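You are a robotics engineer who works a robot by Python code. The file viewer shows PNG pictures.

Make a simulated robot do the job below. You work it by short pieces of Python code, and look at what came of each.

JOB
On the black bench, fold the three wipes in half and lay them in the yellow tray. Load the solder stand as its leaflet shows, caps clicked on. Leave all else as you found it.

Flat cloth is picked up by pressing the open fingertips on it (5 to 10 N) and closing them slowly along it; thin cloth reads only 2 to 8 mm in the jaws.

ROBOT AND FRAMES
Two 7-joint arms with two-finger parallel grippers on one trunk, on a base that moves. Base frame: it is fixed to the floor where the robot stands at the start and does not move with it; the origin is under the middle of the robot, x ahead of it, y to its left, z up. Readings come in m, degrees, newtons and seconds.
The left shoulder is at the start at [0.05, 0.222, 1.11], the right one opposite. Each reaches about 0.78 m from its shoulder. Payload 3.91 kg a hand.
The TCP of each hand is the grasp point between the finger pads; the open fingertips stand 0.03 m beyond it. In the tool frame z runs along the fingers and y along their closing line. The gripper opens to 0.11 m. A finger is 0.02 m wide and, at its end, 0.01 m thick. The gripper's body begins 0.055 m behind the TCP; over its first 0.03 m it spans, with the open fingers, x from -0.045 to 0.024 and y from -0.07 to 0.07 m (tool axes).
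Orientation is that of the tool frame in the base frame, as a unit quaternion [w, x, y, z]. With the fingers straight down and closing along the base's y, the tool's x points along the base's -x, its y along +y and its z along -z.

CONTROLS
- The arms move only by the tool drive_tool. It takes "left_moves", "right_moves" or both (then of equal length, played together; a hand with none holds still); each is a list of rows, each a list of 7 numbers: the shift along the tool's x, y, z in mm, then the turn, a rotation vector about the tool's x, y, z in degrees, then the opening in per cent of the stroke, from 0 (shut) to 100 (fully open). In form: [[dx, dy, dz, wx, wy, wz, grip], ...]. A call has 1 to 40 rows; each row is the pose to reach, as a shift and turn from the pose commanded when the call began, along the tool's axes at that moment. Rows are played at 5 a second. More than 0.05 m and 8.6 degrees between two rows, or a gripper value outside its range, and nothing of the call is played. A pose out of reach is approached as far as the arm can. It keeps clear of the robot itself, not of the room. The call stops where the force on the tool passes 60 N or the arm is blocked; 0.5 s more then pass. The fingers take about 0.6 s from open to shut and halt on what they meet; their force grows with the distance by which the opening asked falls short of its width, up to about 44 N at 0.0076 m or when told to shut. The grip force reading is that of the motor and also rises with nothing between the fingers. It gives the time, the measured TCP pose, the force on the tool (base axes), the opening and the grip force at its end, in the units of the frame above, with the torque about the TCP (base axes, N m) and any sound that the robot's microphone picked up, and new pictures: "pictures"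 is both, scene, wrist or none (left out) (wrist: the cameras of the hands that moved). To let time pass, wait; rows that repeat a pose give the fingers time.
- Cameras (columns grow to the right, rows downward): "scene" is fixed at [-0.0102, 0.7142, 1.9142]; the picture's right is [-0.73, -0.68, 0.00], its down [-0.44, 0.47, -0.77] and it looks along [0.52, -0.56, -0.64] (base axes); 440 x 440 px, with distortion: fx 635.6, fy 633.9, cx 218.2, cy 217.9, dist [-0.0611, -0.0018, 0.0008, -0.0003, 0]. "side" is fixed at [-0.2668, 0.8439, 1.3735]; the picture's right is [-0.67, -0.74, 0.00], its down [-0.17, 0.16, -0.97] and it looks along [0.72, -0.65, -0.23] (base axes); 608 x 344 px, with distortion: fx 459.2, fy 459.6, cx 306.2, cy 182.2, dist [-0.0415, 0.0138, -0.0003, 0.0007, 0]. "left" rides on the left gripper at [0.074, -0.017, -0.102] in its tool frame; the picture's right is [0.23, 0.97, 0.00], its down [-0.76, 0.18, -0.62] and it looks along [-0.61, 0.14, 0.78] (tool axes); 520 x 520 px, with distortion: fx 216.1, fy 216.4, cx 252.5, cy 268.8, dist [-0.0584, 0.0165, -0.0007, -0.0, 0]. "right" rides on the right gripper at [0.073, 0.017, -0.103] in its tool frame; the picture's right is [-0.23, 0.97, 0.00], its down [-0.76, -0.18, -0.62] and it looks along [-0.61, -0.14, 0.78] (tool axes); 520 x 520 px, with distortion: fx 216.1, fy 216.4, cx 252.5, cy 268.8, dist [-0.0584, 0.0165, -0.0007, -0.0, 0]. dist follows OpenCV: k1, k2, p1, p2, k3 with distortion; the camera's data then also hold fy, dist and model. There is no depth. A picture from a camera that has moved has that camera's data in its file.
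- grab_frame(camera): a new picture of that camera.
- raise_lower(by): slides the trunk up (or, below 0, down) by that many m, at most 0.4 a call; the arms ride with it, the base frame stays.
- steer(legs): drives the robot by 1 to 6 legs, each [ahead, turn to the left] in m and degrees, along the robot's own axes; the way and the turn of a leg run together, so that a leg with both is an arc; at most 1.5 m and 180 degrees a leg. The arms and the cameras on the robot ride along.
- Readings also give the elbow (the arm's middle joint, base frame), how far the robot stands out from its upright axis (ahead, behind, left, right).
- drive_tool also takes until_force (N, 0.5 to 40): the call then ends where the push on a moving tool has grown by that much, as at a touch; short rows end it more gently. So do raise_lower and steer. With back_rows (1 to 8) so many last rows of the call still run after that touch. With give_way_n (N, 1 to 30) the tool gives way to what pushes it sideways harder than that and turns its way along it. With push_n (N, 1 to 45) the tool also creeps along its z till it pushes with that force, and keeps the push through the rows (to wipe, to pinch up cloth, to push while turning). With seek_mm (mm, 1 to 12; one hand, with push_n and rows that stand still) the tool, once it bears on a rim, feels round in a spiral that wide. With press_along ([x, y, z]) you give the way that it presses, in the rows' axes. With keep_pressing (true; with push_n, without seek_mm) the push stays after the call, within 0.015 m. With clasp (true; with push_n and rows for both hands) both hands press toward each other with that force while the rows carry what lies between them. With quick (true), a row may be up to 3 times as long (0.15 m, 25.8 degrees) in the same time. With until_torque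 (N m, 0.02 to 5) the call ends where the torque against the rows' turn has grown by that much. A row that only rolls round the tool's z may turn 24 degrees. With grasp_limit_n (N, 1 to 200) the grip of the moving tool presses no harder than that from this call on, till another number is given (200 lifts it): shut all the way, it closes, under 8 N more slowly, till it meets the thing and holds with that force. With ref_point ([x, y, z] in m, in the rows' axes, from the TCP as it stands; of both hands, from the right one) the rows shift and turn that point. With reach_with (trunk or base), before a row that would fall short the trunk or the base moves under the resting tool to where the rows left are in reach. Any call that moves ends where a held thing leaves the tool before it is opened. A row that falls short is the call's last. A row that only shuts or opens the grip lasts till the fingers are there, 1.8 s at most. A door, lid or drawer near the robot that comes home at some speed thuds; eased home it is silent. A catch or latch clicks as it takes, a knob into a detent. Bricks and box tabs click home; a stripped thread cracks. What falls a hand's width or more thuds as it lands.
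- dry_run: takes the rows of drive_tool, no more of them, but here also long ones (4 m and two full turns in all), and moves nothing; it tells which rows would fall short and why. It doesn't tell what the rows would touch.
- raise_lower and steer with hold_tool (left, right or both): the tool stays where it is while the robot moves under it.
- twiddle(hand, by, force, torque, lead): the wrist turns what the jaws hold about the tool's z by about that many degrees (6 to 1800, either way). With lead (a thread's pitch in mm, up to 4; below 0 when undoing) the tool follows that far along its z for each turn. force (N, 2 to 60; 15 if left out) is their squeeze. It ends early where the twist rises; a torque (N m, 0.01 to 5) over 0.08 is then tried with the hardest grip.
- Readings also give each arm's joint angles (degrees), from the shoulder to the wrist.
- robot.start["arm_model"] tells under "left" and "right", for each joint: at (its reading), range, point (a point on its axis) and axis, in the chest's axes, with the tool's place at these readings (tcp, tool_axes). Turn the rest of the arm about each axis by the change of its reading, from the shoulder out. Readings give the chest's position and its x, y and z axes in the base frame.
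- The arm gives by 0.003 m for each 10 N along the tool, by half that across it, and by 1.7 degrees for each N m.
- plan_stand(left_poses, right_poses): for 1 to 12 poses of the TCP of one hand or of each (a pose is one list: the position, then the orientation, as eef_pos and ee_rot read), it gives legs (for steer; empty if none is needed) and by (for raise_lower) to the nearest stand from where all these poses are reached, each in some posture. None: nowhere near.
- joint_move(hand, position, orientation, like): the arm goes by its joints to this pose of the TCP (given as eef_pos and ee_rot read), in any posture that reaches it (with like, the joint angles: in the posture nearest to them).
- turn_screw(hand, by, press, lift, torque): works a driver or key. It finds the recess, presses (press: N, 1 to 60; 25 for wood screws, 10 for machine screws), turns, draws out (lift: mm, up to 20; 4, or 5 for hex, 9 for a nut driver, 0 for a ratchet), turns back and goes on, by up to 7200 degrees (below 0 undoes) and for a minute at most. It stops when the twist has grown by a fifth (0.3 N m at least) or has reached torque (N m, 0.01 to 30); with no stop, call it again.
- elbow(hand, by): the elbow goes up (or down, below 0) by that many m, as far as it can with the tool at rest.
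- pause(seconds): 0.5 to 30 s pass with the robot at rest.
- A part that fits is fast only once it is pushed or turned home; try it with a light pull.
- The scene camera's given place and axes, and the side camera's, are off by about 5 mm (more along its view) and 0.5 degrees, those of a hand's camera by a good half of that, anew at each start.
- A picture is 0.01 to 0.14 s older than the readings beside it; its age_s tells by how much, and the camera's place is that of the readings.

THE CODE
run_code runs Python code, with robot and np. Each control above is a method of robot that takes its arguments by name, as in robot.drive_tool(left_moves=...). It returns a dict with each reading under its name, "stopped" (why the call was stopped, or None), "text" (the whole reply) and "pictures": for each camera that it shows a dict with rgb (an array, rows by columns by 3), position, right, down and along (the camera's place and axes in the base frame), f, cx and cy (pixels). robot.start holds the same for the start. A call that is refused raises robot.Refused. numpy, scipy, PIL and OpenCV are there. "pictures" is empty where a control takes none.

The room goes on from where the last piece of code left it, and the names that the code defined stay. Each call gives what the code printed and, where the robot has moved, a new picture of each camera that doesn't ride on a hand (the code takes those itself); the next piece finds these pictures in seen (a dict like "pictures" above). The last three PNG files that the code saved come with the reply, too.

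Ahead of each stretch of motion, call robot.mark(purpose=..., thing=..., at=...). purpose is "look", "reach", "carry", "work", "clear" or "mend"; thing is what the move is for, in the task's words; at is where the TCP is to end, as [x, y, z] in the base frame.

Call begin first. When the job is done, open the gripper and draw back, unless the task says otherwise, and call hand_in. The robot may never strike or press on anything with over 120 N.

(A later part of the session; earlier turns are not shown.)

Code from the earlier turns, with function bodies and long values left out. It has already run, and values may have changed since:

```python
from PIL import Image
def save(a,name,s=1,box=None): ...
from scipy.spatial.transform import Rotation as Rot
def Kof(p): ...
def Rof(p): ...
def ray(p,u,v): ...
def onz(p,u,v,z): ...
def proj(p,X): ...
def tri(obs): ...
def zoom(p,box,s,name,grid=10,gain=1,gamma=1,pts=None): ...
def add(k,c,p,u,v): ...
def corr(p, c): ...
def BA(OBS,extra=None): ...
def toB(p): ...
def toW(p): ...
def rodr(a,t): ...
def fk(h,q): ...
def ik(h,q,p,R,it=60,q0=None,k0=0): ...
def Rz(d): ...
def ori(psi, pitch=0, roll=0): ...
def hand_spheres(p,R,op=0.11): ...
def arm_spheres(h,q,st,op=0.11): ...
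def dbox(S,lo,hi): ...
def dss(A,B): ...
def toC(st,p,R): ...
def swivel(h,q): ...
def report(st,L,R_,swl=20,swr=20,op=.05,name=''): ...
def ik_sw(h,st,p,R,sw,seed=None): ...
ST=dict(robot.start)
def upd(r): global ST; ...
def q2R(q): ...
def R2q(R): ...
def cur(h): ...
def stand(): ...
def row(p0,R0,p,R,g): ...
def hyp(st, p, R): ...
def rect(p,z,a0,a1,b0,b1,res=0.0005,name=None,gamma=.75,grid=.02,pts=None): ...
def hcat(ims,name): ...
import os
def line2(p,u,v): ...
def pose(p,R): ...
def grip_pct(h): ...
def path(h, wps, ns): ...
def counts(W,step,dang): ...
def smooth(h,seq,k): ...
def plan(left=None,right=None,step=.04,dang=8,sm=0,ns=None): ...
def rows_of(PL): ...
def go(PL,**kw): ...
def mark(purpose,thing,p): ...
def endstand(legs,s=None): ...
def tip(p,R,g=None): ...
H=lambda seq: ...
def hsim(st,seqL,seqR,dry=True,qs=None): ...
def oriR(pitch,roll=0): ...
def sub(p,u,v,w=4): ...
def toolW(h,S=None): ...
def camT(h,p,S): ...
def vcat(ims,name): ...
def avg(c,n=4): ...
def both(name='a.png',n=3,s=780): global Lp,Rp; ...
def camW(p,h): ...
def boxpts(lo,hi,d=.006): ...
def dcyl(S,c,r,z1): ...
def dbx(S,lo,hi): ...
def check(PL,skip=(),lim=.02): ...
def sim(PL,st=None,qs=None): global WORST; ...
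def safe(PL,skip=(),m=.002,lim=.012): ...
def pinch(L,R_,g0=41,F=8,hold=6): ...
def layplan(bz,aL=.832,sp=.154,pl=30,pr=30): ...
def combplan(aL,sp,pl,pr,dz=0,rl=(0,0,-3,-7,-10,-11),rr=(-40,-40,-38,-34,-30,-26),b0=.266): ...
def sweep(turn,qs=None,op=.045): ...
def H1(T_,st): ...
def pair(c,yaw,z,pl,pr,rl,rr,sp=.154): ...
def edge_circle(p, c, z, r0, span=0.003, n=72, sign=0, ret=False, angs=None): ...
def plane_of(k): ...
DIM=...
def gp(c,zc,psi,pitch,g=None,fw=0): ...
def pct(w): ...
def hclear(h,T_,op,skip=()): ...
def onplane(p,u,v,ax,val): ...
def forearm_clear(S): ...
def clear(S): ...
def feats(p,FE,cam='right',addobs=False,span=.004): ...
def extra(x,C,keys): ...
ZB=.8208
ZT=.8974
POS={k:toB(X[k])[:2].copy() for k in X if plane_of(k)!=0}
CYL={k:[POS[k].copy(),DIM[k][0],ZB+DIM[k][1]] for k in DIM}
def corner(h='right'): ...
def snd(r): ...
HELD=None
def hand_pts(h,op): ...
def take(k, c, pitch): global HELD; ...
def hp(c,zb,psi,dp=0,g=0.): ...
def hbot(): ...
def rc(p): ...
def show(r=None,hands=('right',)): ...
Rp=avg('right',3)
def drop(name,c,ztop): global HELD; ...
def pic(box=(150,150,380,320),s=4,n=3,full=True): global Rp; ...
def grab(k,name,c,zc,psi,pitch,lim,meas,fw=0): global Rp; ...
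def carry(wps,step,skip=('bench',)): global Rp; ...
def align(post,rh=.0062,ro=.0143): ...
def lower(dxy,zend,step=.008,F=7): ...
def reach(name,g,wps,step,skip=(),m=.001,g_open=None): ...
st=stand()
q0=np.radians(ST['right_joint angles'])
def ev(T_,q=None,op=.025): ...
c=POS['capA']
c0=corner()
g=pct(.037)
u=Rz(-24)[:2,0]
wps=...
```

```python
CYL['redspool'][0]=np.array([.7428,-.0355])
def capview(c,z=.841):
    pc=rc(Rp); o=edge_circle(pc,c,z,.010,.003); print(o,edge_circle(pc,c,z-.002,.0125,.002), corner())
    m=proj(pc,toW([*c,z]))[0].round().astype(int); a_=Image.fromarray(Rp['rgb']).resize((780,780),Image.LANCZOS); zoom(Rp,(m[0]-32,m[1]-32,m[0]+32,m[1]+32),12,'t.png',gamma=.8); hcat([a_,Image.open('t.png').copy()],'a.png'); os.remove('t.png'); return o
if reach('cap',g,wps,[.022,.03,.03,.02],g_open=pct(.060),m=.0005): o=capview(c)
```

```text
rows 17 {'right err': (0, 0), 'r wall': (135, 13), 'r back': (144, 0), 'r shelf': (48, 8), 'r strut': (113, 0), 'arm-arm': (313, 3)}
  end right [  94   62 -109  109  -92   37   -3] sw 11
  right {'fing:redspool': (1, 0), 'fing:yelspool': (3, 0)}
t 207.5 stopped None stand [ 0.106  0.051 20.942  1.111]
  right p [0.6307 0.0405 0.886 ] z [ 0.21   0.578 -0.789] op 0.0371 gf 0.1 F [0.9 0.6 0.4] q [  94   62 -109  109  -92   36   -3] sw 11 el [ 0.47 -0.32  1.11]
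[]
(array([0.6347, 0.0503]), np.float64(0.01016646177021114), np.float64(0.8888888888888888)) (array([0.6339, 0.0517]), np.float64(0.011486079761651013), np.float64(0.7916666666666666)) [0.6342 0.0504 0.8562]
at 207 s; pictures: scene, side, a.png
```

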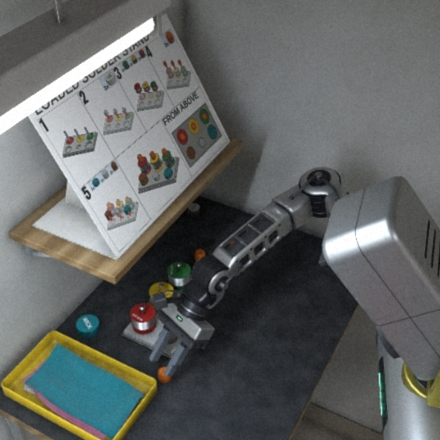

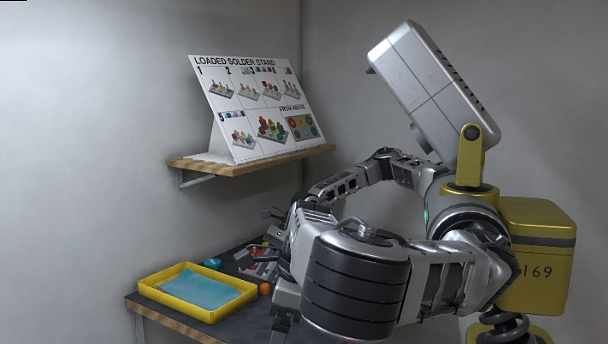

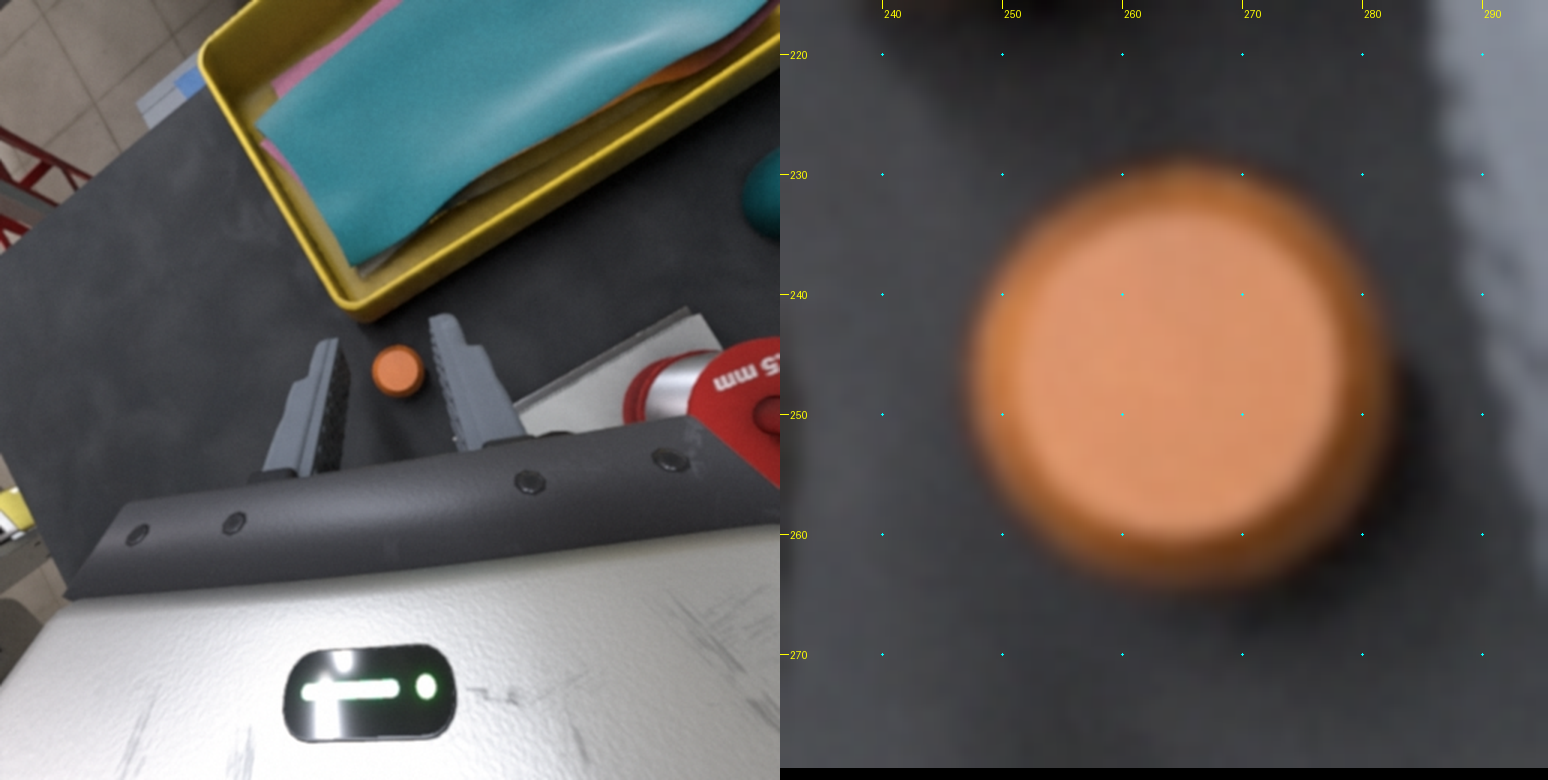

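```python
for k in('capA','capB','capC'): DIM[k]=(.013,.0202)
ok=grab('capA','cap',o[0],.004,70,38,40,(.841,.010,.002),fw=-.001)
print(ok); capview(o[0])
if ok:
    P=POS['postR']; c=hbot()[:2]
    wps=[hp(c+[.001,-.003],.860,68),hp([.675,.015],.900,45),hp([.722,-.020],ZT+.012,22),hp(P,ZT+.005,12)]
    stp=[.02,.03,.03,.02]
    PL=plan(right=wps,step=stp,dang=7,sm=1); print(safe(PL,skip=('bench',),m=.001,lim=.03))
```

```text
rows 3 {'right err': (0, 0), 'r wall': (145, 0), 'r back': (227, 0), 'r shelf': (91, 0), 'r strut': (175, 2), 'arm-arm': (329, 0)}
  end right [  90   61 -111  107  -95   32   -3] sw 13
  right {'fing:bench': (4, 2), 'fing:rimR': (10, 1), 'fing:rimN': (10, 1)}
[0.6343 0.0491 0.8245] None []
t 209.8 stopped None stand [ 0.106  0.051 20.946  1.111]
  right p [0.6308 0.039  0.8543] z [ 0.207  0.58  -0.788] op 0.0241 gf 44.2 F [1.9 1.1 2. ] q [  90   61 -110  107  -94   32   -4] sw 13 el [ 0.47 -0.32  1.1 ]
[]
in hand (array([0.6345, 0.0503]), np.float64(0.010210258853368362), np.float64(1.0))
held capA bottom in tool [-11.277   -0.3224  33.7073] top [ 1.1642 -0.3703 17.7934]
True
(array([0.6345, 0.0503]), np.float64(0.010225220579344555), np.float64(0.9861111111111112)) (array([0.6356, 0.0512]), np.float64(0.011546557652714277), np.float64(0.8194444444444444)) [0.6343 0.049  0.8245]
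rows 12 {'right err': (0, 0), 'r wall': (131, 4), 'r back': (153, 11), 'r shelf': (24, 9), 'r strut': (154, 11), 'arm-arm': (331, 0)}
  end right [ 100   59 -107  104 -122   60   65] sw 9
  right {'fing:postR': (5, 11), 'fing:rimR': (12, 0), 'fing:rimN': (12, 0), 'fing:redspool': (26, 11), 'body:shelf': (26, 9)}
True
at 210 s; pictures: scene, side, a.png
```

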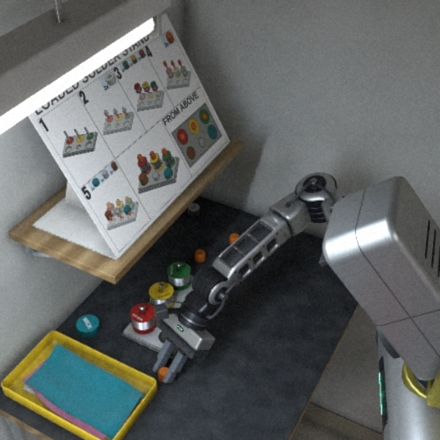

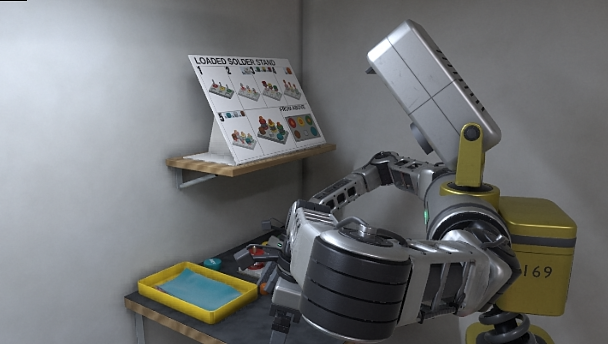

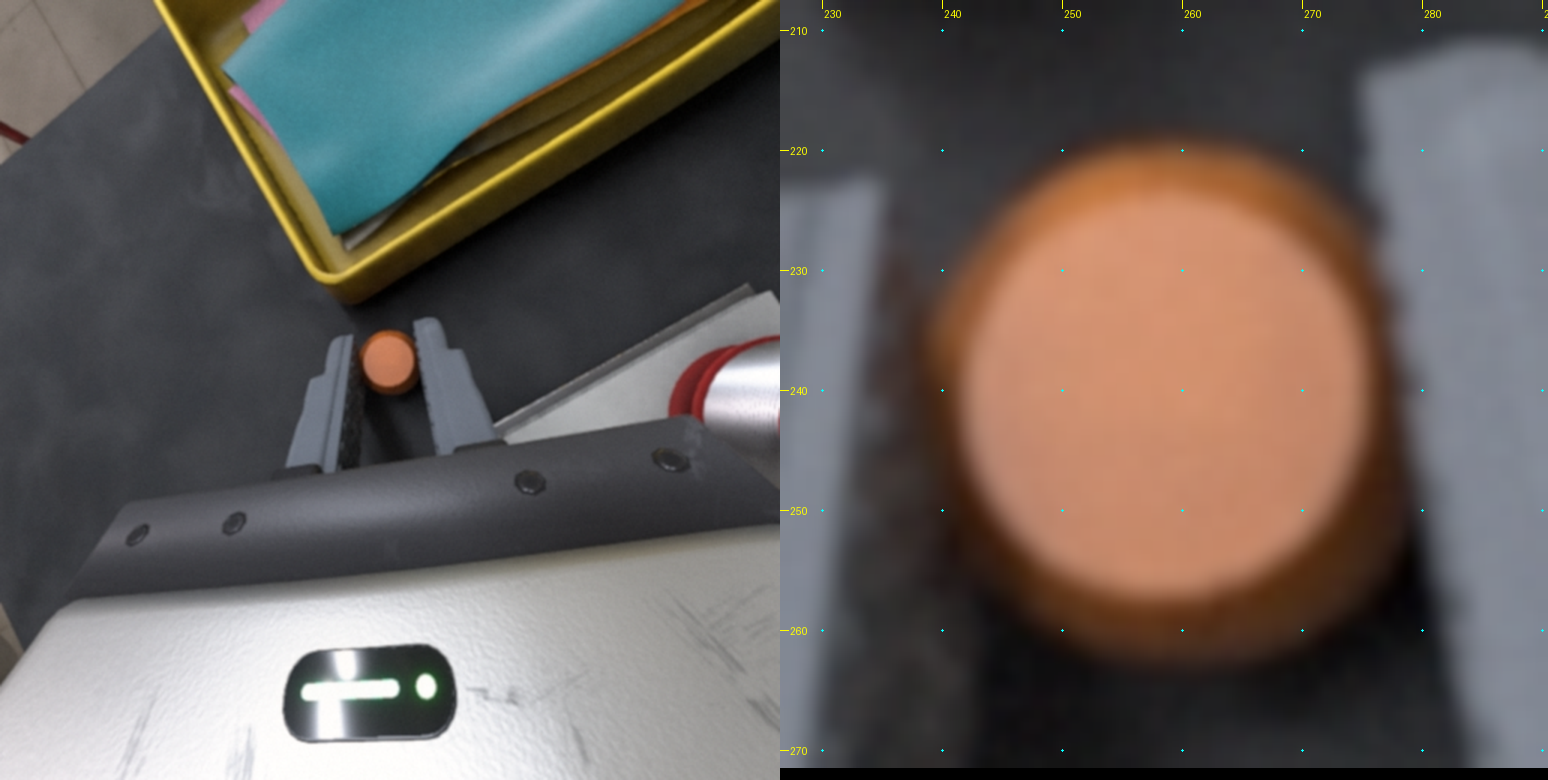

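```python
POS['postR']=np.array([.7420,-.0343]); POS['postY']=np.array([.7421,-.1097]); POS['postG']=np.array([.7419,-.1852]); P=POS['postR']
wps[-1]=hp(P,ZT+.005,12)
def calign(post):
    p,R=cur('right'); top=p+R@HELD['top']; pc=rc(Rp)
    for c_,sp in zip('RYG',('redspool','yelspool','grnspool')):
        if 'post'+c_!=post:
            o=edge_circle(pc,POS['post'+c_],ZT,.0041,.002); print('  post',c_,o and ((o[0]-POS['post'+c_])*1000).round(1),o and (round(o[1]*1000,1),round(o[2],2)))
        o=edge_circle(pc,POS['post'+c_],.8775,.0273,.003); print('    ',sp,o and ((o[0]-POS['post'+c_])*1000).round(1),o and (round(o[1]*1000,1),round(o[2],2)))
    o=edge_circle(pc,top,top[2],.0102,.0015); print('  cap top pred',top,'meas',o,'up',R@HELD['up'],'post-cap',((POS[post]-o[0])*1000).round(1))
if carry(wps,stp): calign('postR')
```

```text
rows 12 {'right err': (0, 0), 'r wall': (131, 4), 'r back': (153, 11), 'r shelf': (24, 9), 'r strut': (153, 11), 'arm-arm': (331, 0)}
  end right [ 100   59 -107  104 -122   60   65] sw 9
  right {'fing:postR': (5, 11)}
t 212.8 stopped None stand [ 0.106  0.051 20.942  1.109]
  right p [ 0.7298 -0.0377  0.937 ] z [ 0.605  0.131 -0.785] op 0.0241 gf 43.5 F [3.2 0.9 1.8] q [ 101   60 -108  104 -121   59   65] sw 10 el [ 0.48 -0.31  1.13]
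bottom [ 0.7415 -0.0347  0.9035] []
     redspool [0.5 0. ] (np.float64(27.0), np.float64(0.6))
  post Y [ 0.6 -0.4] (np.float64(4.5), np.float64(0.81))
     yelspool [0.3 0.4] (np.float64(27.1), np.float64(0.9))
  post G [-0.5 -0.5] (np.float64(4.0), np.float64(0.89))
     grnspool [0.3 0.1] (np.float64(27.5), np.float64(0.89))
  cap top pred [ 0.7414 -0.0348  0.9237] meas (array([ 0.7422, -0.034 ]), np.float64(0.010081785548537931), np.float64(0.9722222222222222)) up [-0.0038 -0.0013  1.    ] post-cap [-0.2 -0.3]
at 213 s; pictures: scene, side, a.png
```

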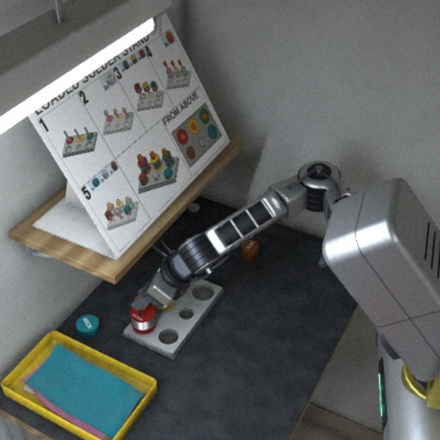

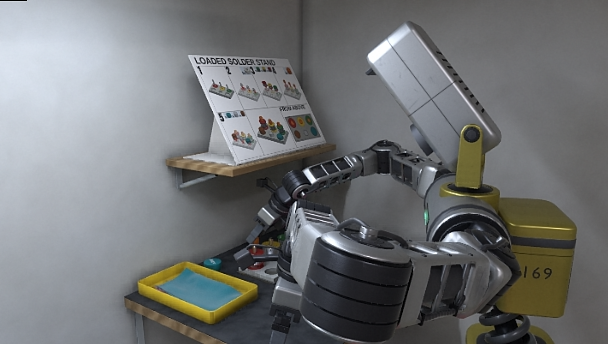

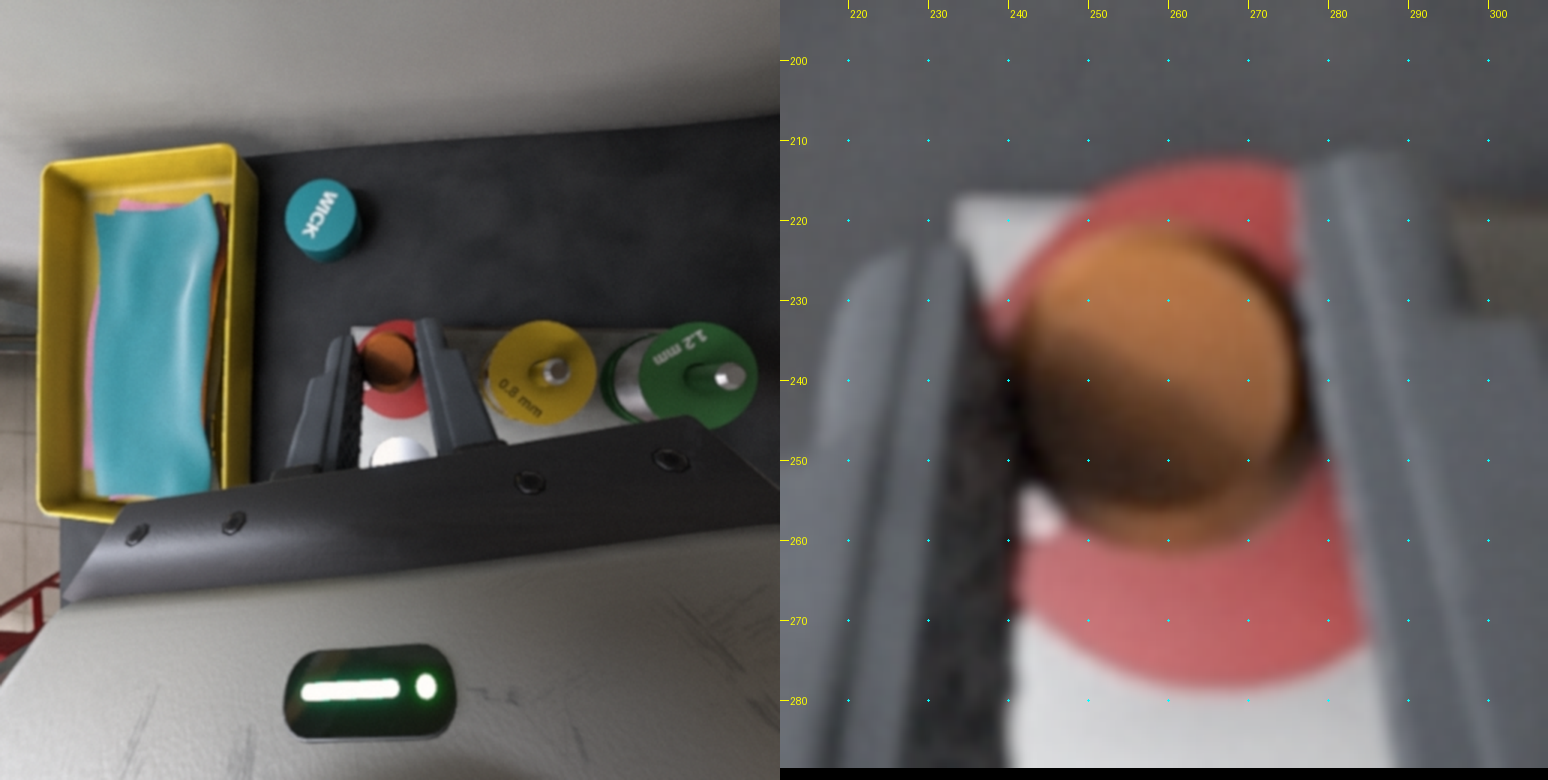

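```python
r=lower([0,-.0002],.8780,step=.004,F=7); print(r['text'][-700:]); pic(full=False,box=(200,190,320,300),s=7)
```

```text
t 214.8 stopped stopped in row 7 (right hand): the force on the tool changed by as much as was asked; the commanded pose now lies on the row's line, as far along as the tool got stand [ 0.106  0.051 20.946  1.109]
  right p [ 0.7298 -0.0379  0.9193] z [ 0.605  0.135 -0.785] op 0.0241 gf 44.4 F [4.4 0.2 5.6] q [  99   59 -109  104 -124   58   66] sw 10 el [ 0.48 -0.31  1.13]
bottom [ 0.7414 -0.035   0.8859] []
.2, 5.6]
right_wrist_torque: [-0.51, 0.94, 0.15]
right_opening: 0.0241
right_grip_force: 44.4
right_joint angles: [98.6, 59.3, -108.6, 103.9, -123.8, 57.8, 66.4]
right_elbow: [0.537, -0.185, 1.127]
right joints allow a turn about the tool's z of: [110.0, -250.0]
trunk travel left (down, up): [-0.351, 0.132]
robot x, y, heading: [0.0911, 0.0728, 34.7]
stands out: [0.58, 0.29, 0.54, 0.54]
chest position: [0.0906, 0.0746, 1.1086]
chest axes: [[0.8202, 0.5721, 0.0003], [-0.5721, 0.8202, -0.0001], [-0.0003, -0.0001, 1.0]]
stops so far: 1
stopped in row 7 (right hand): the force on the tool changed by as much as was asked; the commanded pose now lies on the row's line, as far along as the tool got
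at 215 s; pictures: scene, side, a.png
```

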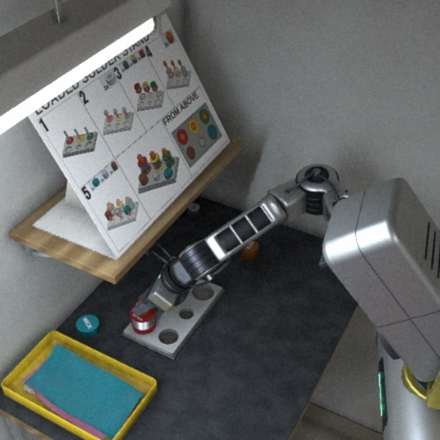

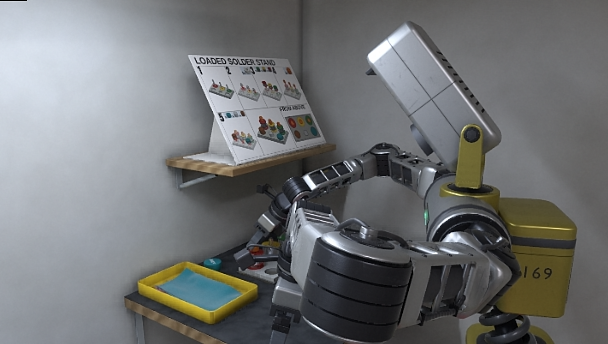

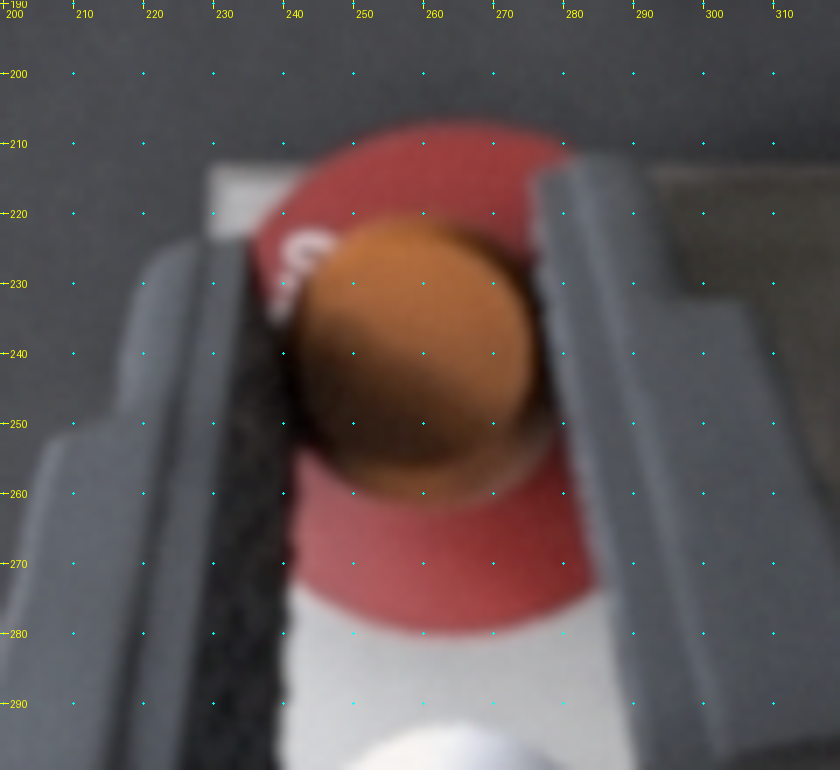

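```python
def press(depth=.014,F=36,n=8,k=.21):
    p,R=cur('right'); u=R[:2,2]/np.linalg.norm(R[:2,2]); d=np.r_[k*u,-1.]
    PL={'right':[(p+d*depth*(i+1)/n,R,0.) for i in range(n)]}
    mark('work','cap',p+[0,0,-.003]); r=go(PL,until_force=F); show(r); print('bottom',hbot(),snd(r)); return r
r=press(); print(r['text'][:900]); pic(full=False,box=(200,190,320,300),s=7); calign('postR')
```

```text
t 216.6 stopped None stand [ 0.103  0.05  20.934  1.109]
  right p [ 0.7298 -0.0379  0.9188] z [ 0.617  0.131 -0.776] op 0.0241 gf 43.8 F [-2.4 -6.1 25.7] q [  98   59 -108  104 -125   58   67] sw 11 el [ 0.48 -0.31  1.13]
bottom [ 0.7419 -0.035   0.8855] []
time: 216.6
left_eef_pos: [0.2417, 0.4376, 0.9699]
left_ee_rot: [-0.043, 0.927, 0.354, 0.114]
left_wrist_force: [-0.3, 0.8, -0.8]
left_wrist_torque: [-0.05, 0.04, 0.18]
left_opening: 0.1102
left_grip_force: 0.1
left_joint angles: [124.0, 60.9, -115.4, 138.9, -89.6, 79.4, 82.6]
left_elbow: [-0.026, 0.571, 1.191]
right_eef_pos: [0.7174, 0.1391, 0.9188]
right_ee_rot: [-0.075, 0.918, 0.212, 0.326]
right_wrist_force: [-0.9, -6.5, 25.7]
right_wrist_torque: [-0.67, 0.89, 0.05]
right_opening: 0.0241
right_grip_force: 43.8
right_joint angles: [97.8, 59.2, -108.4, 103.8, -125.2, 57.5, 67.3]
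right_elbow: [0.537, -0.185, 1.126]
right joints allow a turn about the tool's z of: [110.0, -250.0]
trunk travel left (down, up): [-0.351, 0.132]
robot x, y, heading: [0.091, 0.0728, 34.7]
stands out: [0.58, 0.29, 0.54, 0.54]
chest position: [0.0883, 0.0737, 1.1088]
chest axes: [[0.8203, 0.5719, 0.0031], [-0.5
     redspool [0.3 0.6] (np.float64(26.9), np.float64(0.67))
  post Y [-0.4 -0.7] (np.float64(4.0), np.float64(0.86))
     yelspool [0.1 0.4] (np.float64(27.1), np.float64(0.89))
  post G [ 0.8 -3.5] (np.float64(7.1), np.float64(0.22))
     grnspool [0.1 0.4] (np.float64(27.5), np.float64(0.64))
  cap top pred [ 0.7416 -0.0351  0.9057] meas (array([ 0.7423, -0.0343]), np.float64(0.010105741262123526), np.float64(1.0)) up [-0.019  -0.0011  0.9998] post-cap [-0.3 -0. ]
at 217 s; pictures: scene, side, a.png
```

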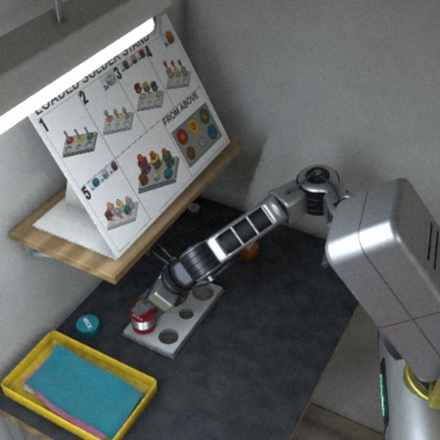

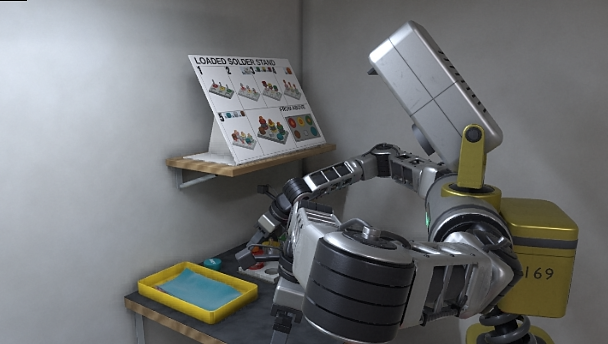

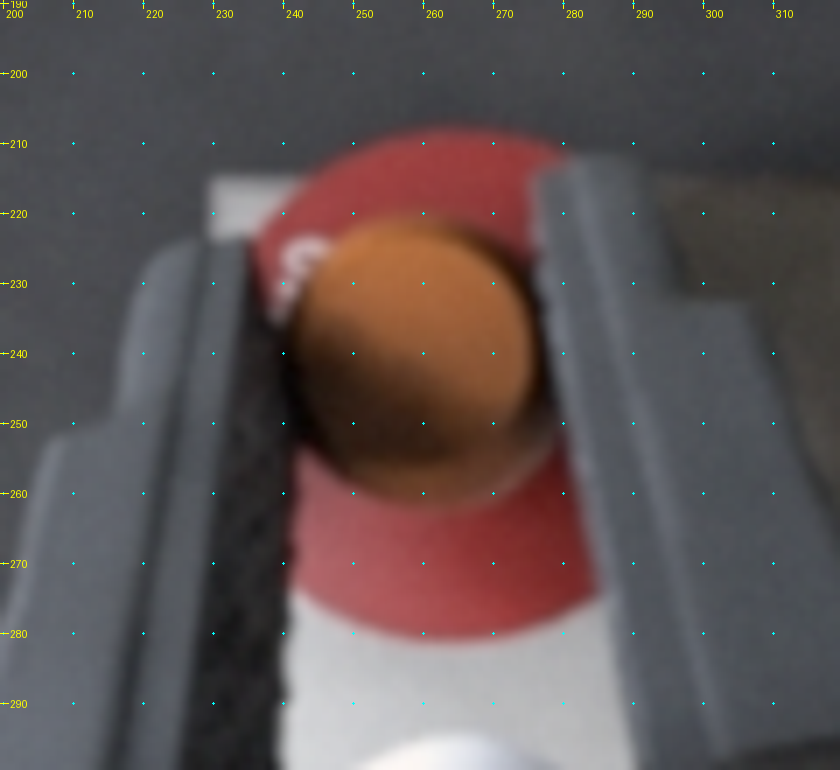

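```python
def push(d,n,F,purpose='work',**kw):
    p,R=cur('right'); d=np.array(d,float)
    PL={'right':[(p+d*(i+1)/n,R,0.) for i in range(n)]}
    mark(purpose,'cap',p+[0,0,-.002 if d[2]<0 else 0]); r=go(PL,until_force=F,**kw); show(r); print('bottom',hbot(),snd(r)); return r
r=push([-.0012,-.0022,-.012],6,20); print(r['text'][-400:]); pic(full=False,box=(200,190,320,300),s=7); calign('postR')
```

```text
t 218.2 stopped None stand [ 0.103  0.051 20.946  1.109]
  right p [ 0.7301 -0.0382  0.914 ] z [ 0.63   0.135 -0.765] op 0.0241 gf 43.9 F [-2.3 -5.2 35.7] q [  97   60 -108  104 -128   56   69] sw 11 el [ 0.48 -0.31  1.12]
bottom [ 0.7428 -0.0351  0.881 ] ['heard: snap']
, 56.5, 68.6]
right_elbow: [0.537, -0.186, 1.122]
right joints allow a turn about the tool's z of: [110.0, -250.0]
trunk travel left (down, up): [-0.351, 0.132]
robot x, y, heading: [0.0911, 0.0728, 34.7]
stands out: [0.58, 0.29, 0.54, 0.54]
chest position: [0.0876, 0.0739, 1.1088]
chest axes: [[0.8202, 0.5721, 0.0039], [-0.5721, 0.8202, -0.0014], [-0.004, -0.001, 1.0]]
heard: snap
stops so far: 1
     redspool [ 0.4 -0.2] (np.float64(27.0), np.float64(0.6))
  post Y [-0.5 -1.2] (np.float64(4.5), np.float64(0.85))
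     yelspool [0.  0.5] (np.float64(27.2), np.float64(0.85))
  post G None None
     grnspool [0.2 0.4] (np.float64(27.4), np.float64(0.53))
  cap top pred [ 0.7421 -0.0353  0.9011] meas (array([ 0.7425, -0.0341]), np.float64(0.01048744922752702), np.float64(0.9861111111111112)) up [-0.0355 -0.0077  0.9993] post-cap [-0.5 -0.2]
at 218 s; pictures: scene, side, a.png
```

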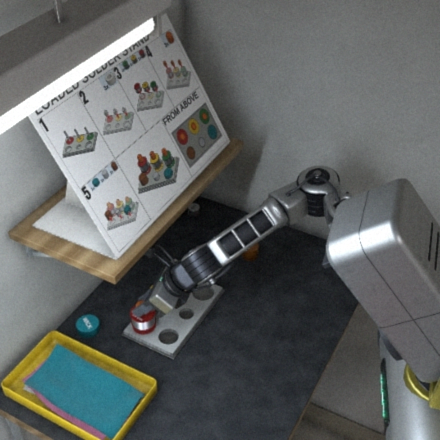

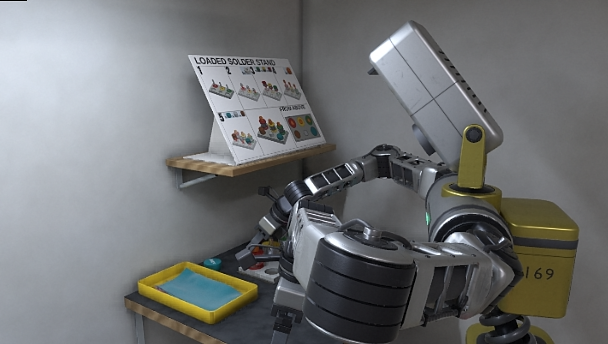

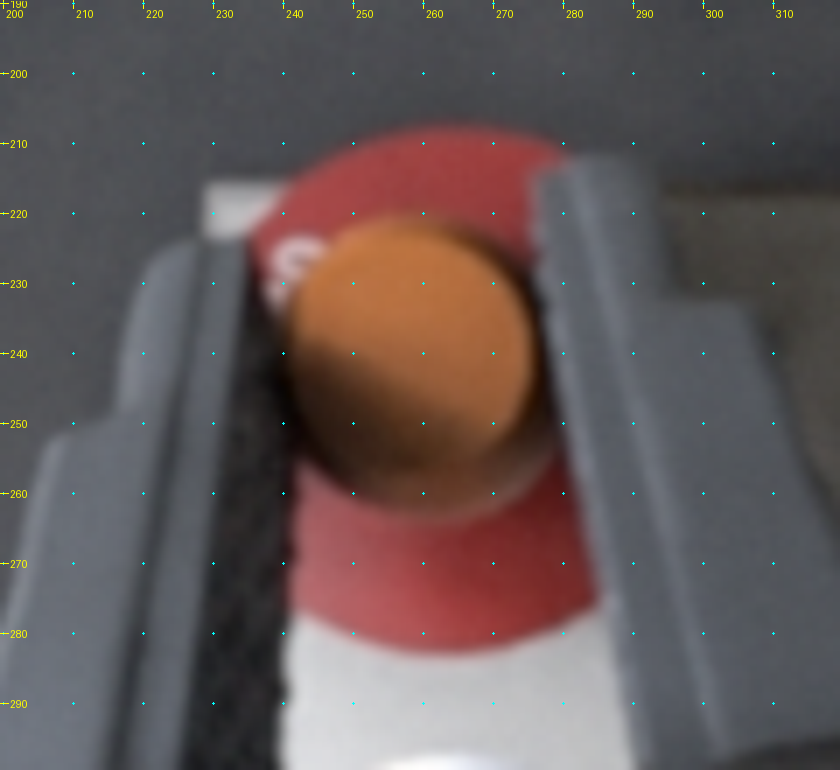

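```python
def pull(d):
    p,R=cur('right'); d=np.array(d,float)
    PL={'right':[(p+d*t,R,0.) for t in(.45,.8,1.)]}
    mark('work','cap',p); r=go(PL); show(r); print('bottom',hbot(),snd(r)); return r
r=pull([-.0017,.0016,.027]); pic(full=False,box=(200,190,320,300),s=7); calign('postR')
```

```text
t 219.1 stopped None stand [ 0.107  0.051 20.954  1.108]
  right p [ 0.7308 -0.0381  0.9144] z [ 0.6    0.128 -0.79 ] op 0.0241 gf 44.1 F [ 4.1  0.2 -6. ] q [  97   59 -108  104 -124   58   66] sw 10 el [ 0.48 -0.31  1.12]
bottom [ 0.7422 -0.0353  0.8809] []
     redspool [ 0.6 -0.6] (np.float64(27.0), np.float64(0.64))
  post Y [-0.3 -1.1] (np.float64(4.4), np.float64(0.83))
     yelspool [0.2 0.4] (np.float64(27.2), np.float64(0.94))
  post G None None
     grnspool [0.4 0.6] (np.float64(27.3), np.float64(0.57))
  cap top pred [ 0.7423 -0.0353  0.9011] meas (array([ 0.7426, -0.0341]), np.float64(0.01046539796123252), np.float64(1.0)) up [0.0026 0.003  1.    ] post-cap [-0.6 -0.2]
at 219 s; pictures: scene, side, a.png
```

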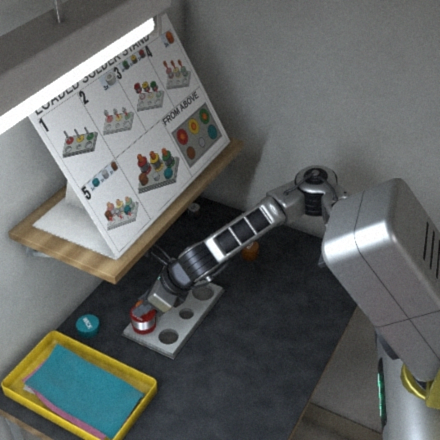

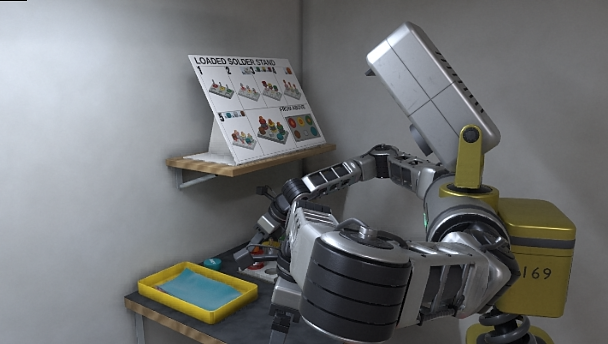

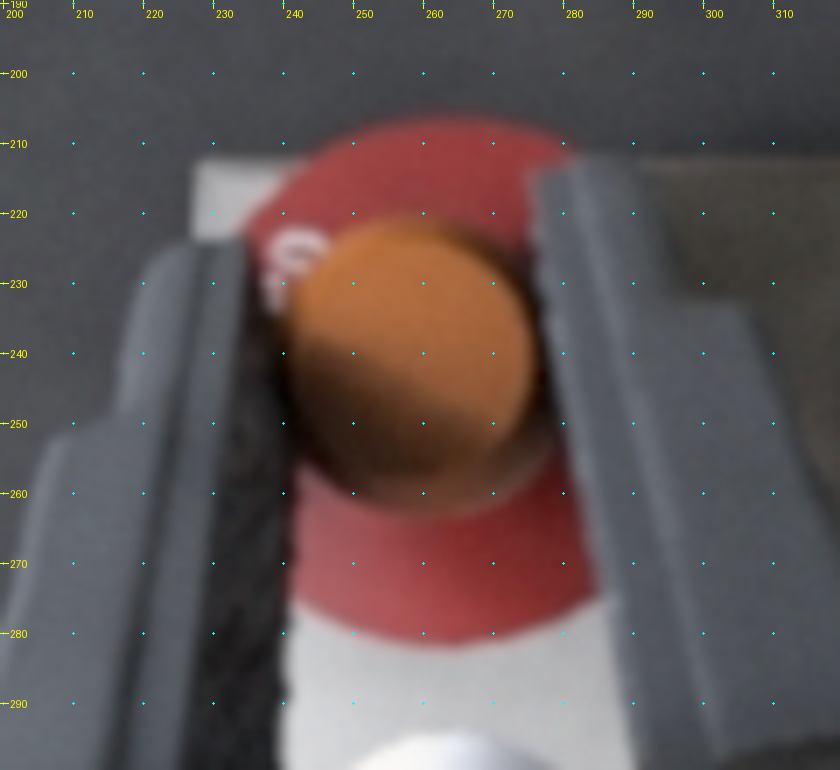

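```python
drop('cap',POS['postR'],.9015); CYL['capA'][0]=POS['postR'].copy()
q0=np.radians(ST['right_joint angles']); st=stand()
for k in('capB','capC'):
  for ps in (-25,-10,0,10,20):
    T_=gp(POS[k],ZB+.004,ps,38); print(k,ps,hclear('right',T_,.037,skip=(k,'bench')),*ev(T_), ev(gp(POS[k],ZB+.05,ps,38))[0]['wall'])
```

```text
capB -25 ('grnspool', 13) {'wall': 80, 'back': 141, 'shelf': 91, 'strut': 119} 0 [  92   79 -112   94 -131   57   80] 74
capB -10 ('grnspool', 31) {'wall': 67, 'back': 143, 'shelf': 94, 'strut': 120} 0 [  93   84 -113   95 -126   45   61] 61
capB 0 ('flux', 34) {'wall': 61, 'back': 143, 'shelf': 95, 'strut': 121} 0 [  93   86 -113   93 -118   39   44] 56
capB 10 ('flux', 27) {'wall': 58, 'back': 143, 'shelf': 94, 'strut': 120} 0 [  94   88 -114   90 -105   34   23] 53
capB 20 ('flux', 25) {'wall': 58, 'back': 142, 'shelf': 92, 'strut': 118} 0 [  94   88 -114   86  -87   32   -2] 52
capC -25 ('flux', 15) {'wall': 42, 'back': 188, 'shelf': 110, 'strut': 151} 0 [  94   96 -113   97 -130   49   67] 38
capC -10 ('flux', 13) {'wall': 36, 'back': 190, 'shelf': 115, 'strut': 165} 0 [  95  100 -113   95 -118   39   42] 33
capC 0 ('flux', 10) {'wall': 35, 'back': 190, 'shelf': 115, 'strut': 173} 0 [  95  101 -113   92 -105   35   21] 32
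capC 10 ('flux', 6) {'wall': 35, 'back': 190, 'shelf': 116, 'strut': 179} 0 [  96  101 -114   87  -88   34   -4] 32
capC 20 ('flux', 1) {'wall': 36, 'back': 189, 'shelf': 117, 'strut': 183} 0 [  98  100 -117   82  -71   36  -28] 33
at 219 s; pictures: none, as the robot has not moved
```

```python
c=POS['capB']; c0=corner(); g=pct(.037)
wps=[gp(c0[:2]+[-.022,-.005],.910,11,39,g),gp([.708,-.10],.912,9,40,g),gp([.716,-.225],.906,5,40,g),gp(c+[-.008,.008],.872,2,38,g),gp(c,ZB+.036,2,38,g)]
if reach('cap',g,wps,[.02,.04,.045,.04,.02],g_open=pct(.036),m=.001): o=capview(c)
```

```text
rows 11 {'right err': (0, 0), 'r wall': (51, 8), 'r back': (143, 10), 'r shelf': (25, 3), 'r strut': (104, 10), 'arm-arm': (385, 1)}
  end right [  99   89 -112   94 -113   43   37] sw 10
  right {'fing:capA': (4, 0), 'fing:redspool': (8, 0), 'fing:postR': (12, 0)}
t 223.3 stopped None stand [ 0.106  0.051 20.942  1.109]
  right p [ 0.7389 -0.2935  0.8918] z [ 0.618  0.025 -0.785] op 0.036 gf 0.0 F [3.1 0.5 1.7] q [  92   89 -105   95 -113   44   37] sw 9 el [ 0.36 -0.41  1.1 ]
[]
(array([ 0.7496, -0.2922]), np.float64(0.011498566173874864), np.float64(0.625)) (array([ 0.7498, -0.2939]), np.float64(0.013130258790347037), np.float64(0.9861111111111112)) [ 0.7496 -0.293   0.862 ]
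at 223 s; pictures: scene, side, a.png
```

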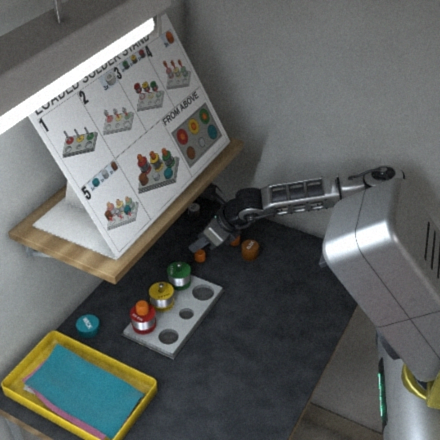

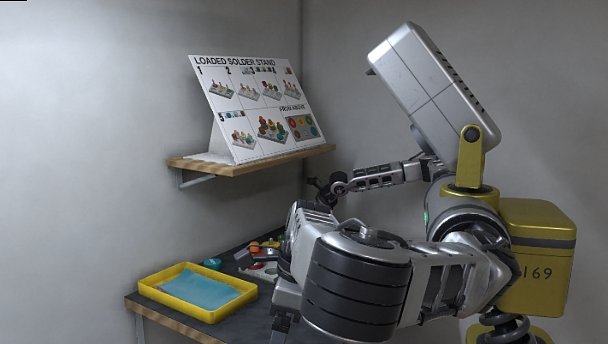

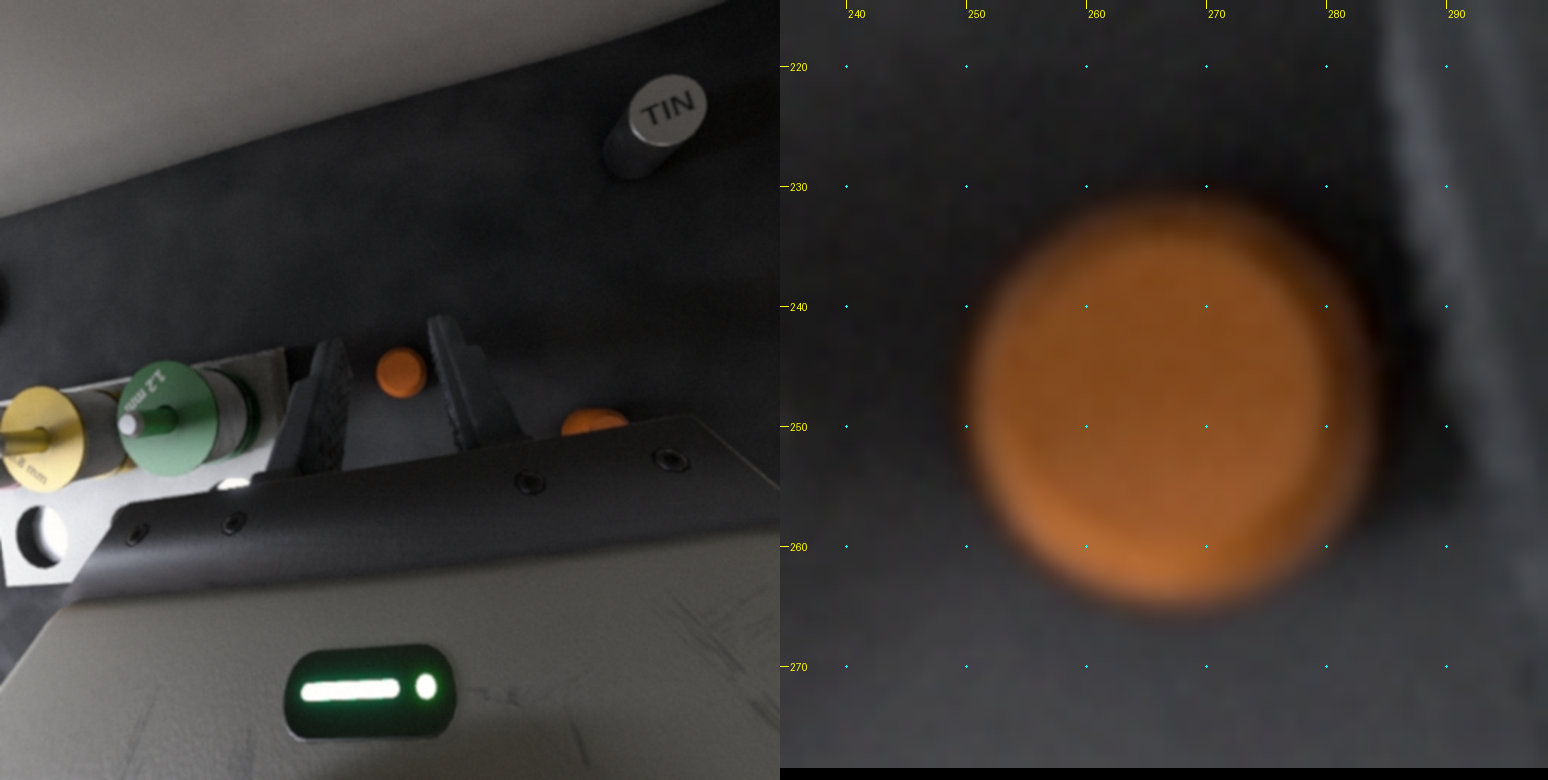

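```python
cB=np.array([.7499,-.2938])
ok=grab('capB','cap',cB,.004,2,38,40,(.841,.0102,.0012),fw=-.001)
print(ok); capview(cB)
if ok:
    P=POS['postY']; c=hbot()[:2]
    wps=[hp(c+[-.003,.002],.862,2,1),hp([.728,-.255],.900,5,3),hp([.718,-.185],ZT+.014,8,3),hp([.730,-.128],ZT+.013,10,2),hp(P,ZT+.005,10)]
    stp=[.022,.035,.04,.035,.02]
    PL=plan(right=wps,step=stp,dang=7,sm=1); print(safe(PL,skip=('bench',),m=.001,lim=.03))
```

```text
rows 3 {'right err': (0, 0), 'r wall': (57, 0), 'r back': (145, 0), 'r shelf': (73, 0), 'r strut': (110, 0), 'arm-arm': (423, 2)}
  end right [  89   87 -108   93 -116   38   40] sw 14
  right {'fing:bench': (4, 2)}
[ 0.7491 -0.2941  0.8241] None []
t 225.8 stopped None stand [ 0.106  0.051 20.946  1.109]
  right p [ 0.7384 -0.2944  0.8543] z [ 0.618  0.017 -0.786] op 0.0248 gf 43.5 F [3.4 2.5 1.3] q [  88   87 -108   93 -117   38   41] sw 14 el [ 0.37 -0.4   1.1 ]
[]
in hand (array([ 0.7501, -0.2927]), np.float64(0.009918390932008659), np.float64(1.0))
held capB bottom in tool [-11.4441  -1.4117  33.603 ] top [ 1.0343 -1.323  17.7183]
True
(array([ 0.7515, -0.2934]), np.float64(0.01121343476791143), np.float64(0.7222222222222222)) (array([ 0.7499, -0.2929]), np.float64(0.01306138641071975), np.float64(0.6527777777777778)) [ 0.7491 -0.2942  0.8245]
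rows 10 {'right err': (0, 0), 'r wall': (49, 3), 'r back': (148, 0), 'r shelf': (22, 6), 'r strut': (110, 1), 'arm-arm': (413, 9)}
  end right [  95   72 -100  106 -121   59   55] sw 5
  right {'fing:postY': (5, 9), 'fing:postG': (13, 5), 'body:shelf': (24, 6), 'fing:yelspool': (26, 9), 'fing:grnspool': (29, 4)}
True
at 226 s; pictures: scene, side, a.png
```

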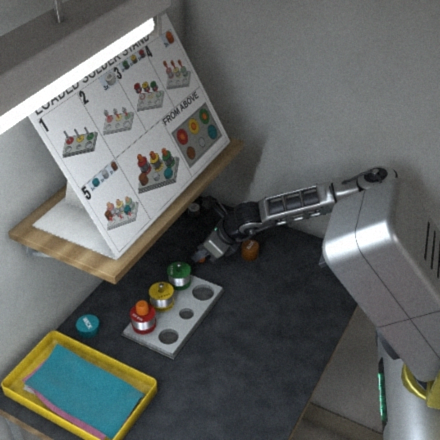

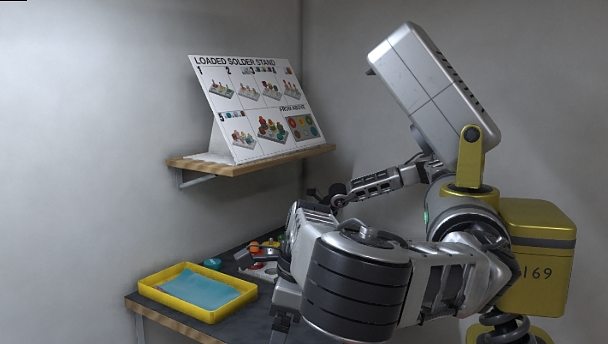

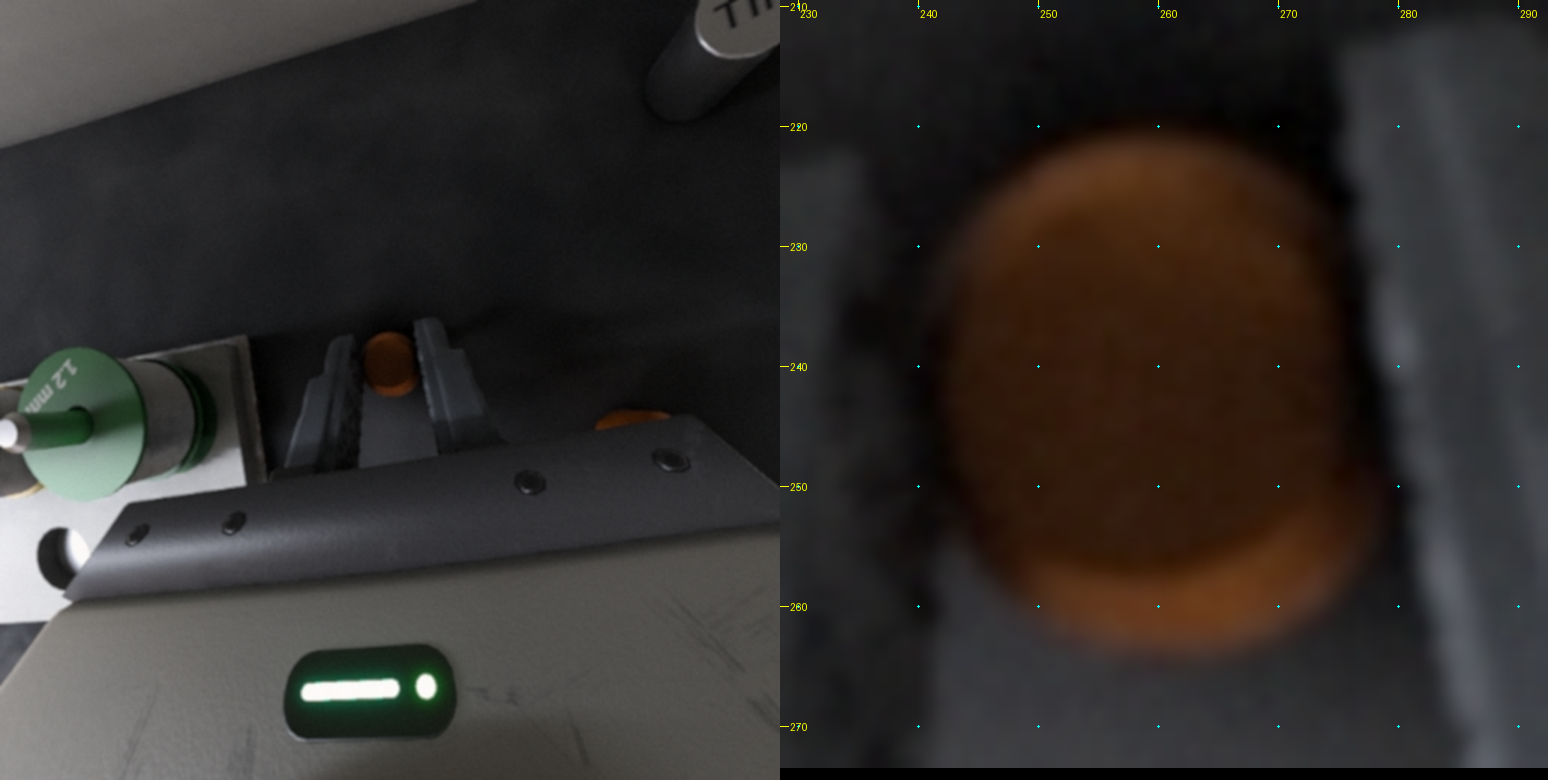

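```python
HELD['bot'][1]=HELD['top'][1]=-.0008
wps[-1]=hp(P,ZT+.005,10)
if carry(wps,stp):
    calign('postY'); pc=rc(Rp)
    for z in (.899,.901,.903,.905): print(z,edge_circle(pc,POS['postR'],z,.0102,.0015))
```

```text
rows 10 {'right err': (0, 0), 'r wall': (49, 3), 'r back': (148, 0), 'r shelf': (22, 6), 'r strut': (110, 1), 'arm-arm': (413, 9)}
  end right [  95   72 -100  106 -121   59   55] sw 5
  right {'fing:postY': (5, 9)}
t 228.1 stopped None stand [ 0.106  0.051 20.942  1.11 ]
  right p [ 0.7312 -0.1123  0.9355] z [ 0.604  0.111 -0.79 ] op 0.0248 gf 43.8 F [1.2 1.8 0. ] q [  94   72  -99  106 -121   59   55] sw 4 el [ 0.44 -0.36  1.11]
bottom [ 0.7424 -0.1094  0.9019] []
  post R [ 0.6 -1.8] (np.float64(5.1), np.float64(0.65))
     redspool [ 0.6 -0.2] (np.float64(27.2), np.float64(0.71))
     yelspool [0.4 1.3] (np.float64(27.0), np.float64(0.62))
  post G [ 0.2 -0.3] (np.float64(4.4), np.float64(0.79))
     grnspool [0.7 0.2] (np.float64(27.1), np.float64(0.86))
  cap top pred [ 0.7426 -0.1094  0.9221] meas (array([ 0.744 , -0.1095]), np.float64(0.010974402509402887), np.float64(0.8472222222222222)) up [ 0.0062 -0.0055  1.    ] post-cap [-1.9 -0.2]
0.899 (array([ 0.7426, -0.0316]), np.float64(0.010105753203513297), np.float64(1.0))
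0.901 (array([ 0.7424, -0.0318]), np.float64(0.010292205416377482), np.float64(0.9444444444444444))
0.903 (array([ 0.7422, -0.0324]), np.float64(0.01063752915235843), np.float64(0.9166666666666666))
0.905 (array([ 0.742 , -0.0336]), np.float64(0.010522486823942282), np.float64(0.9861111111111112))
at 228 s; pictures: scene, side, a.png
```

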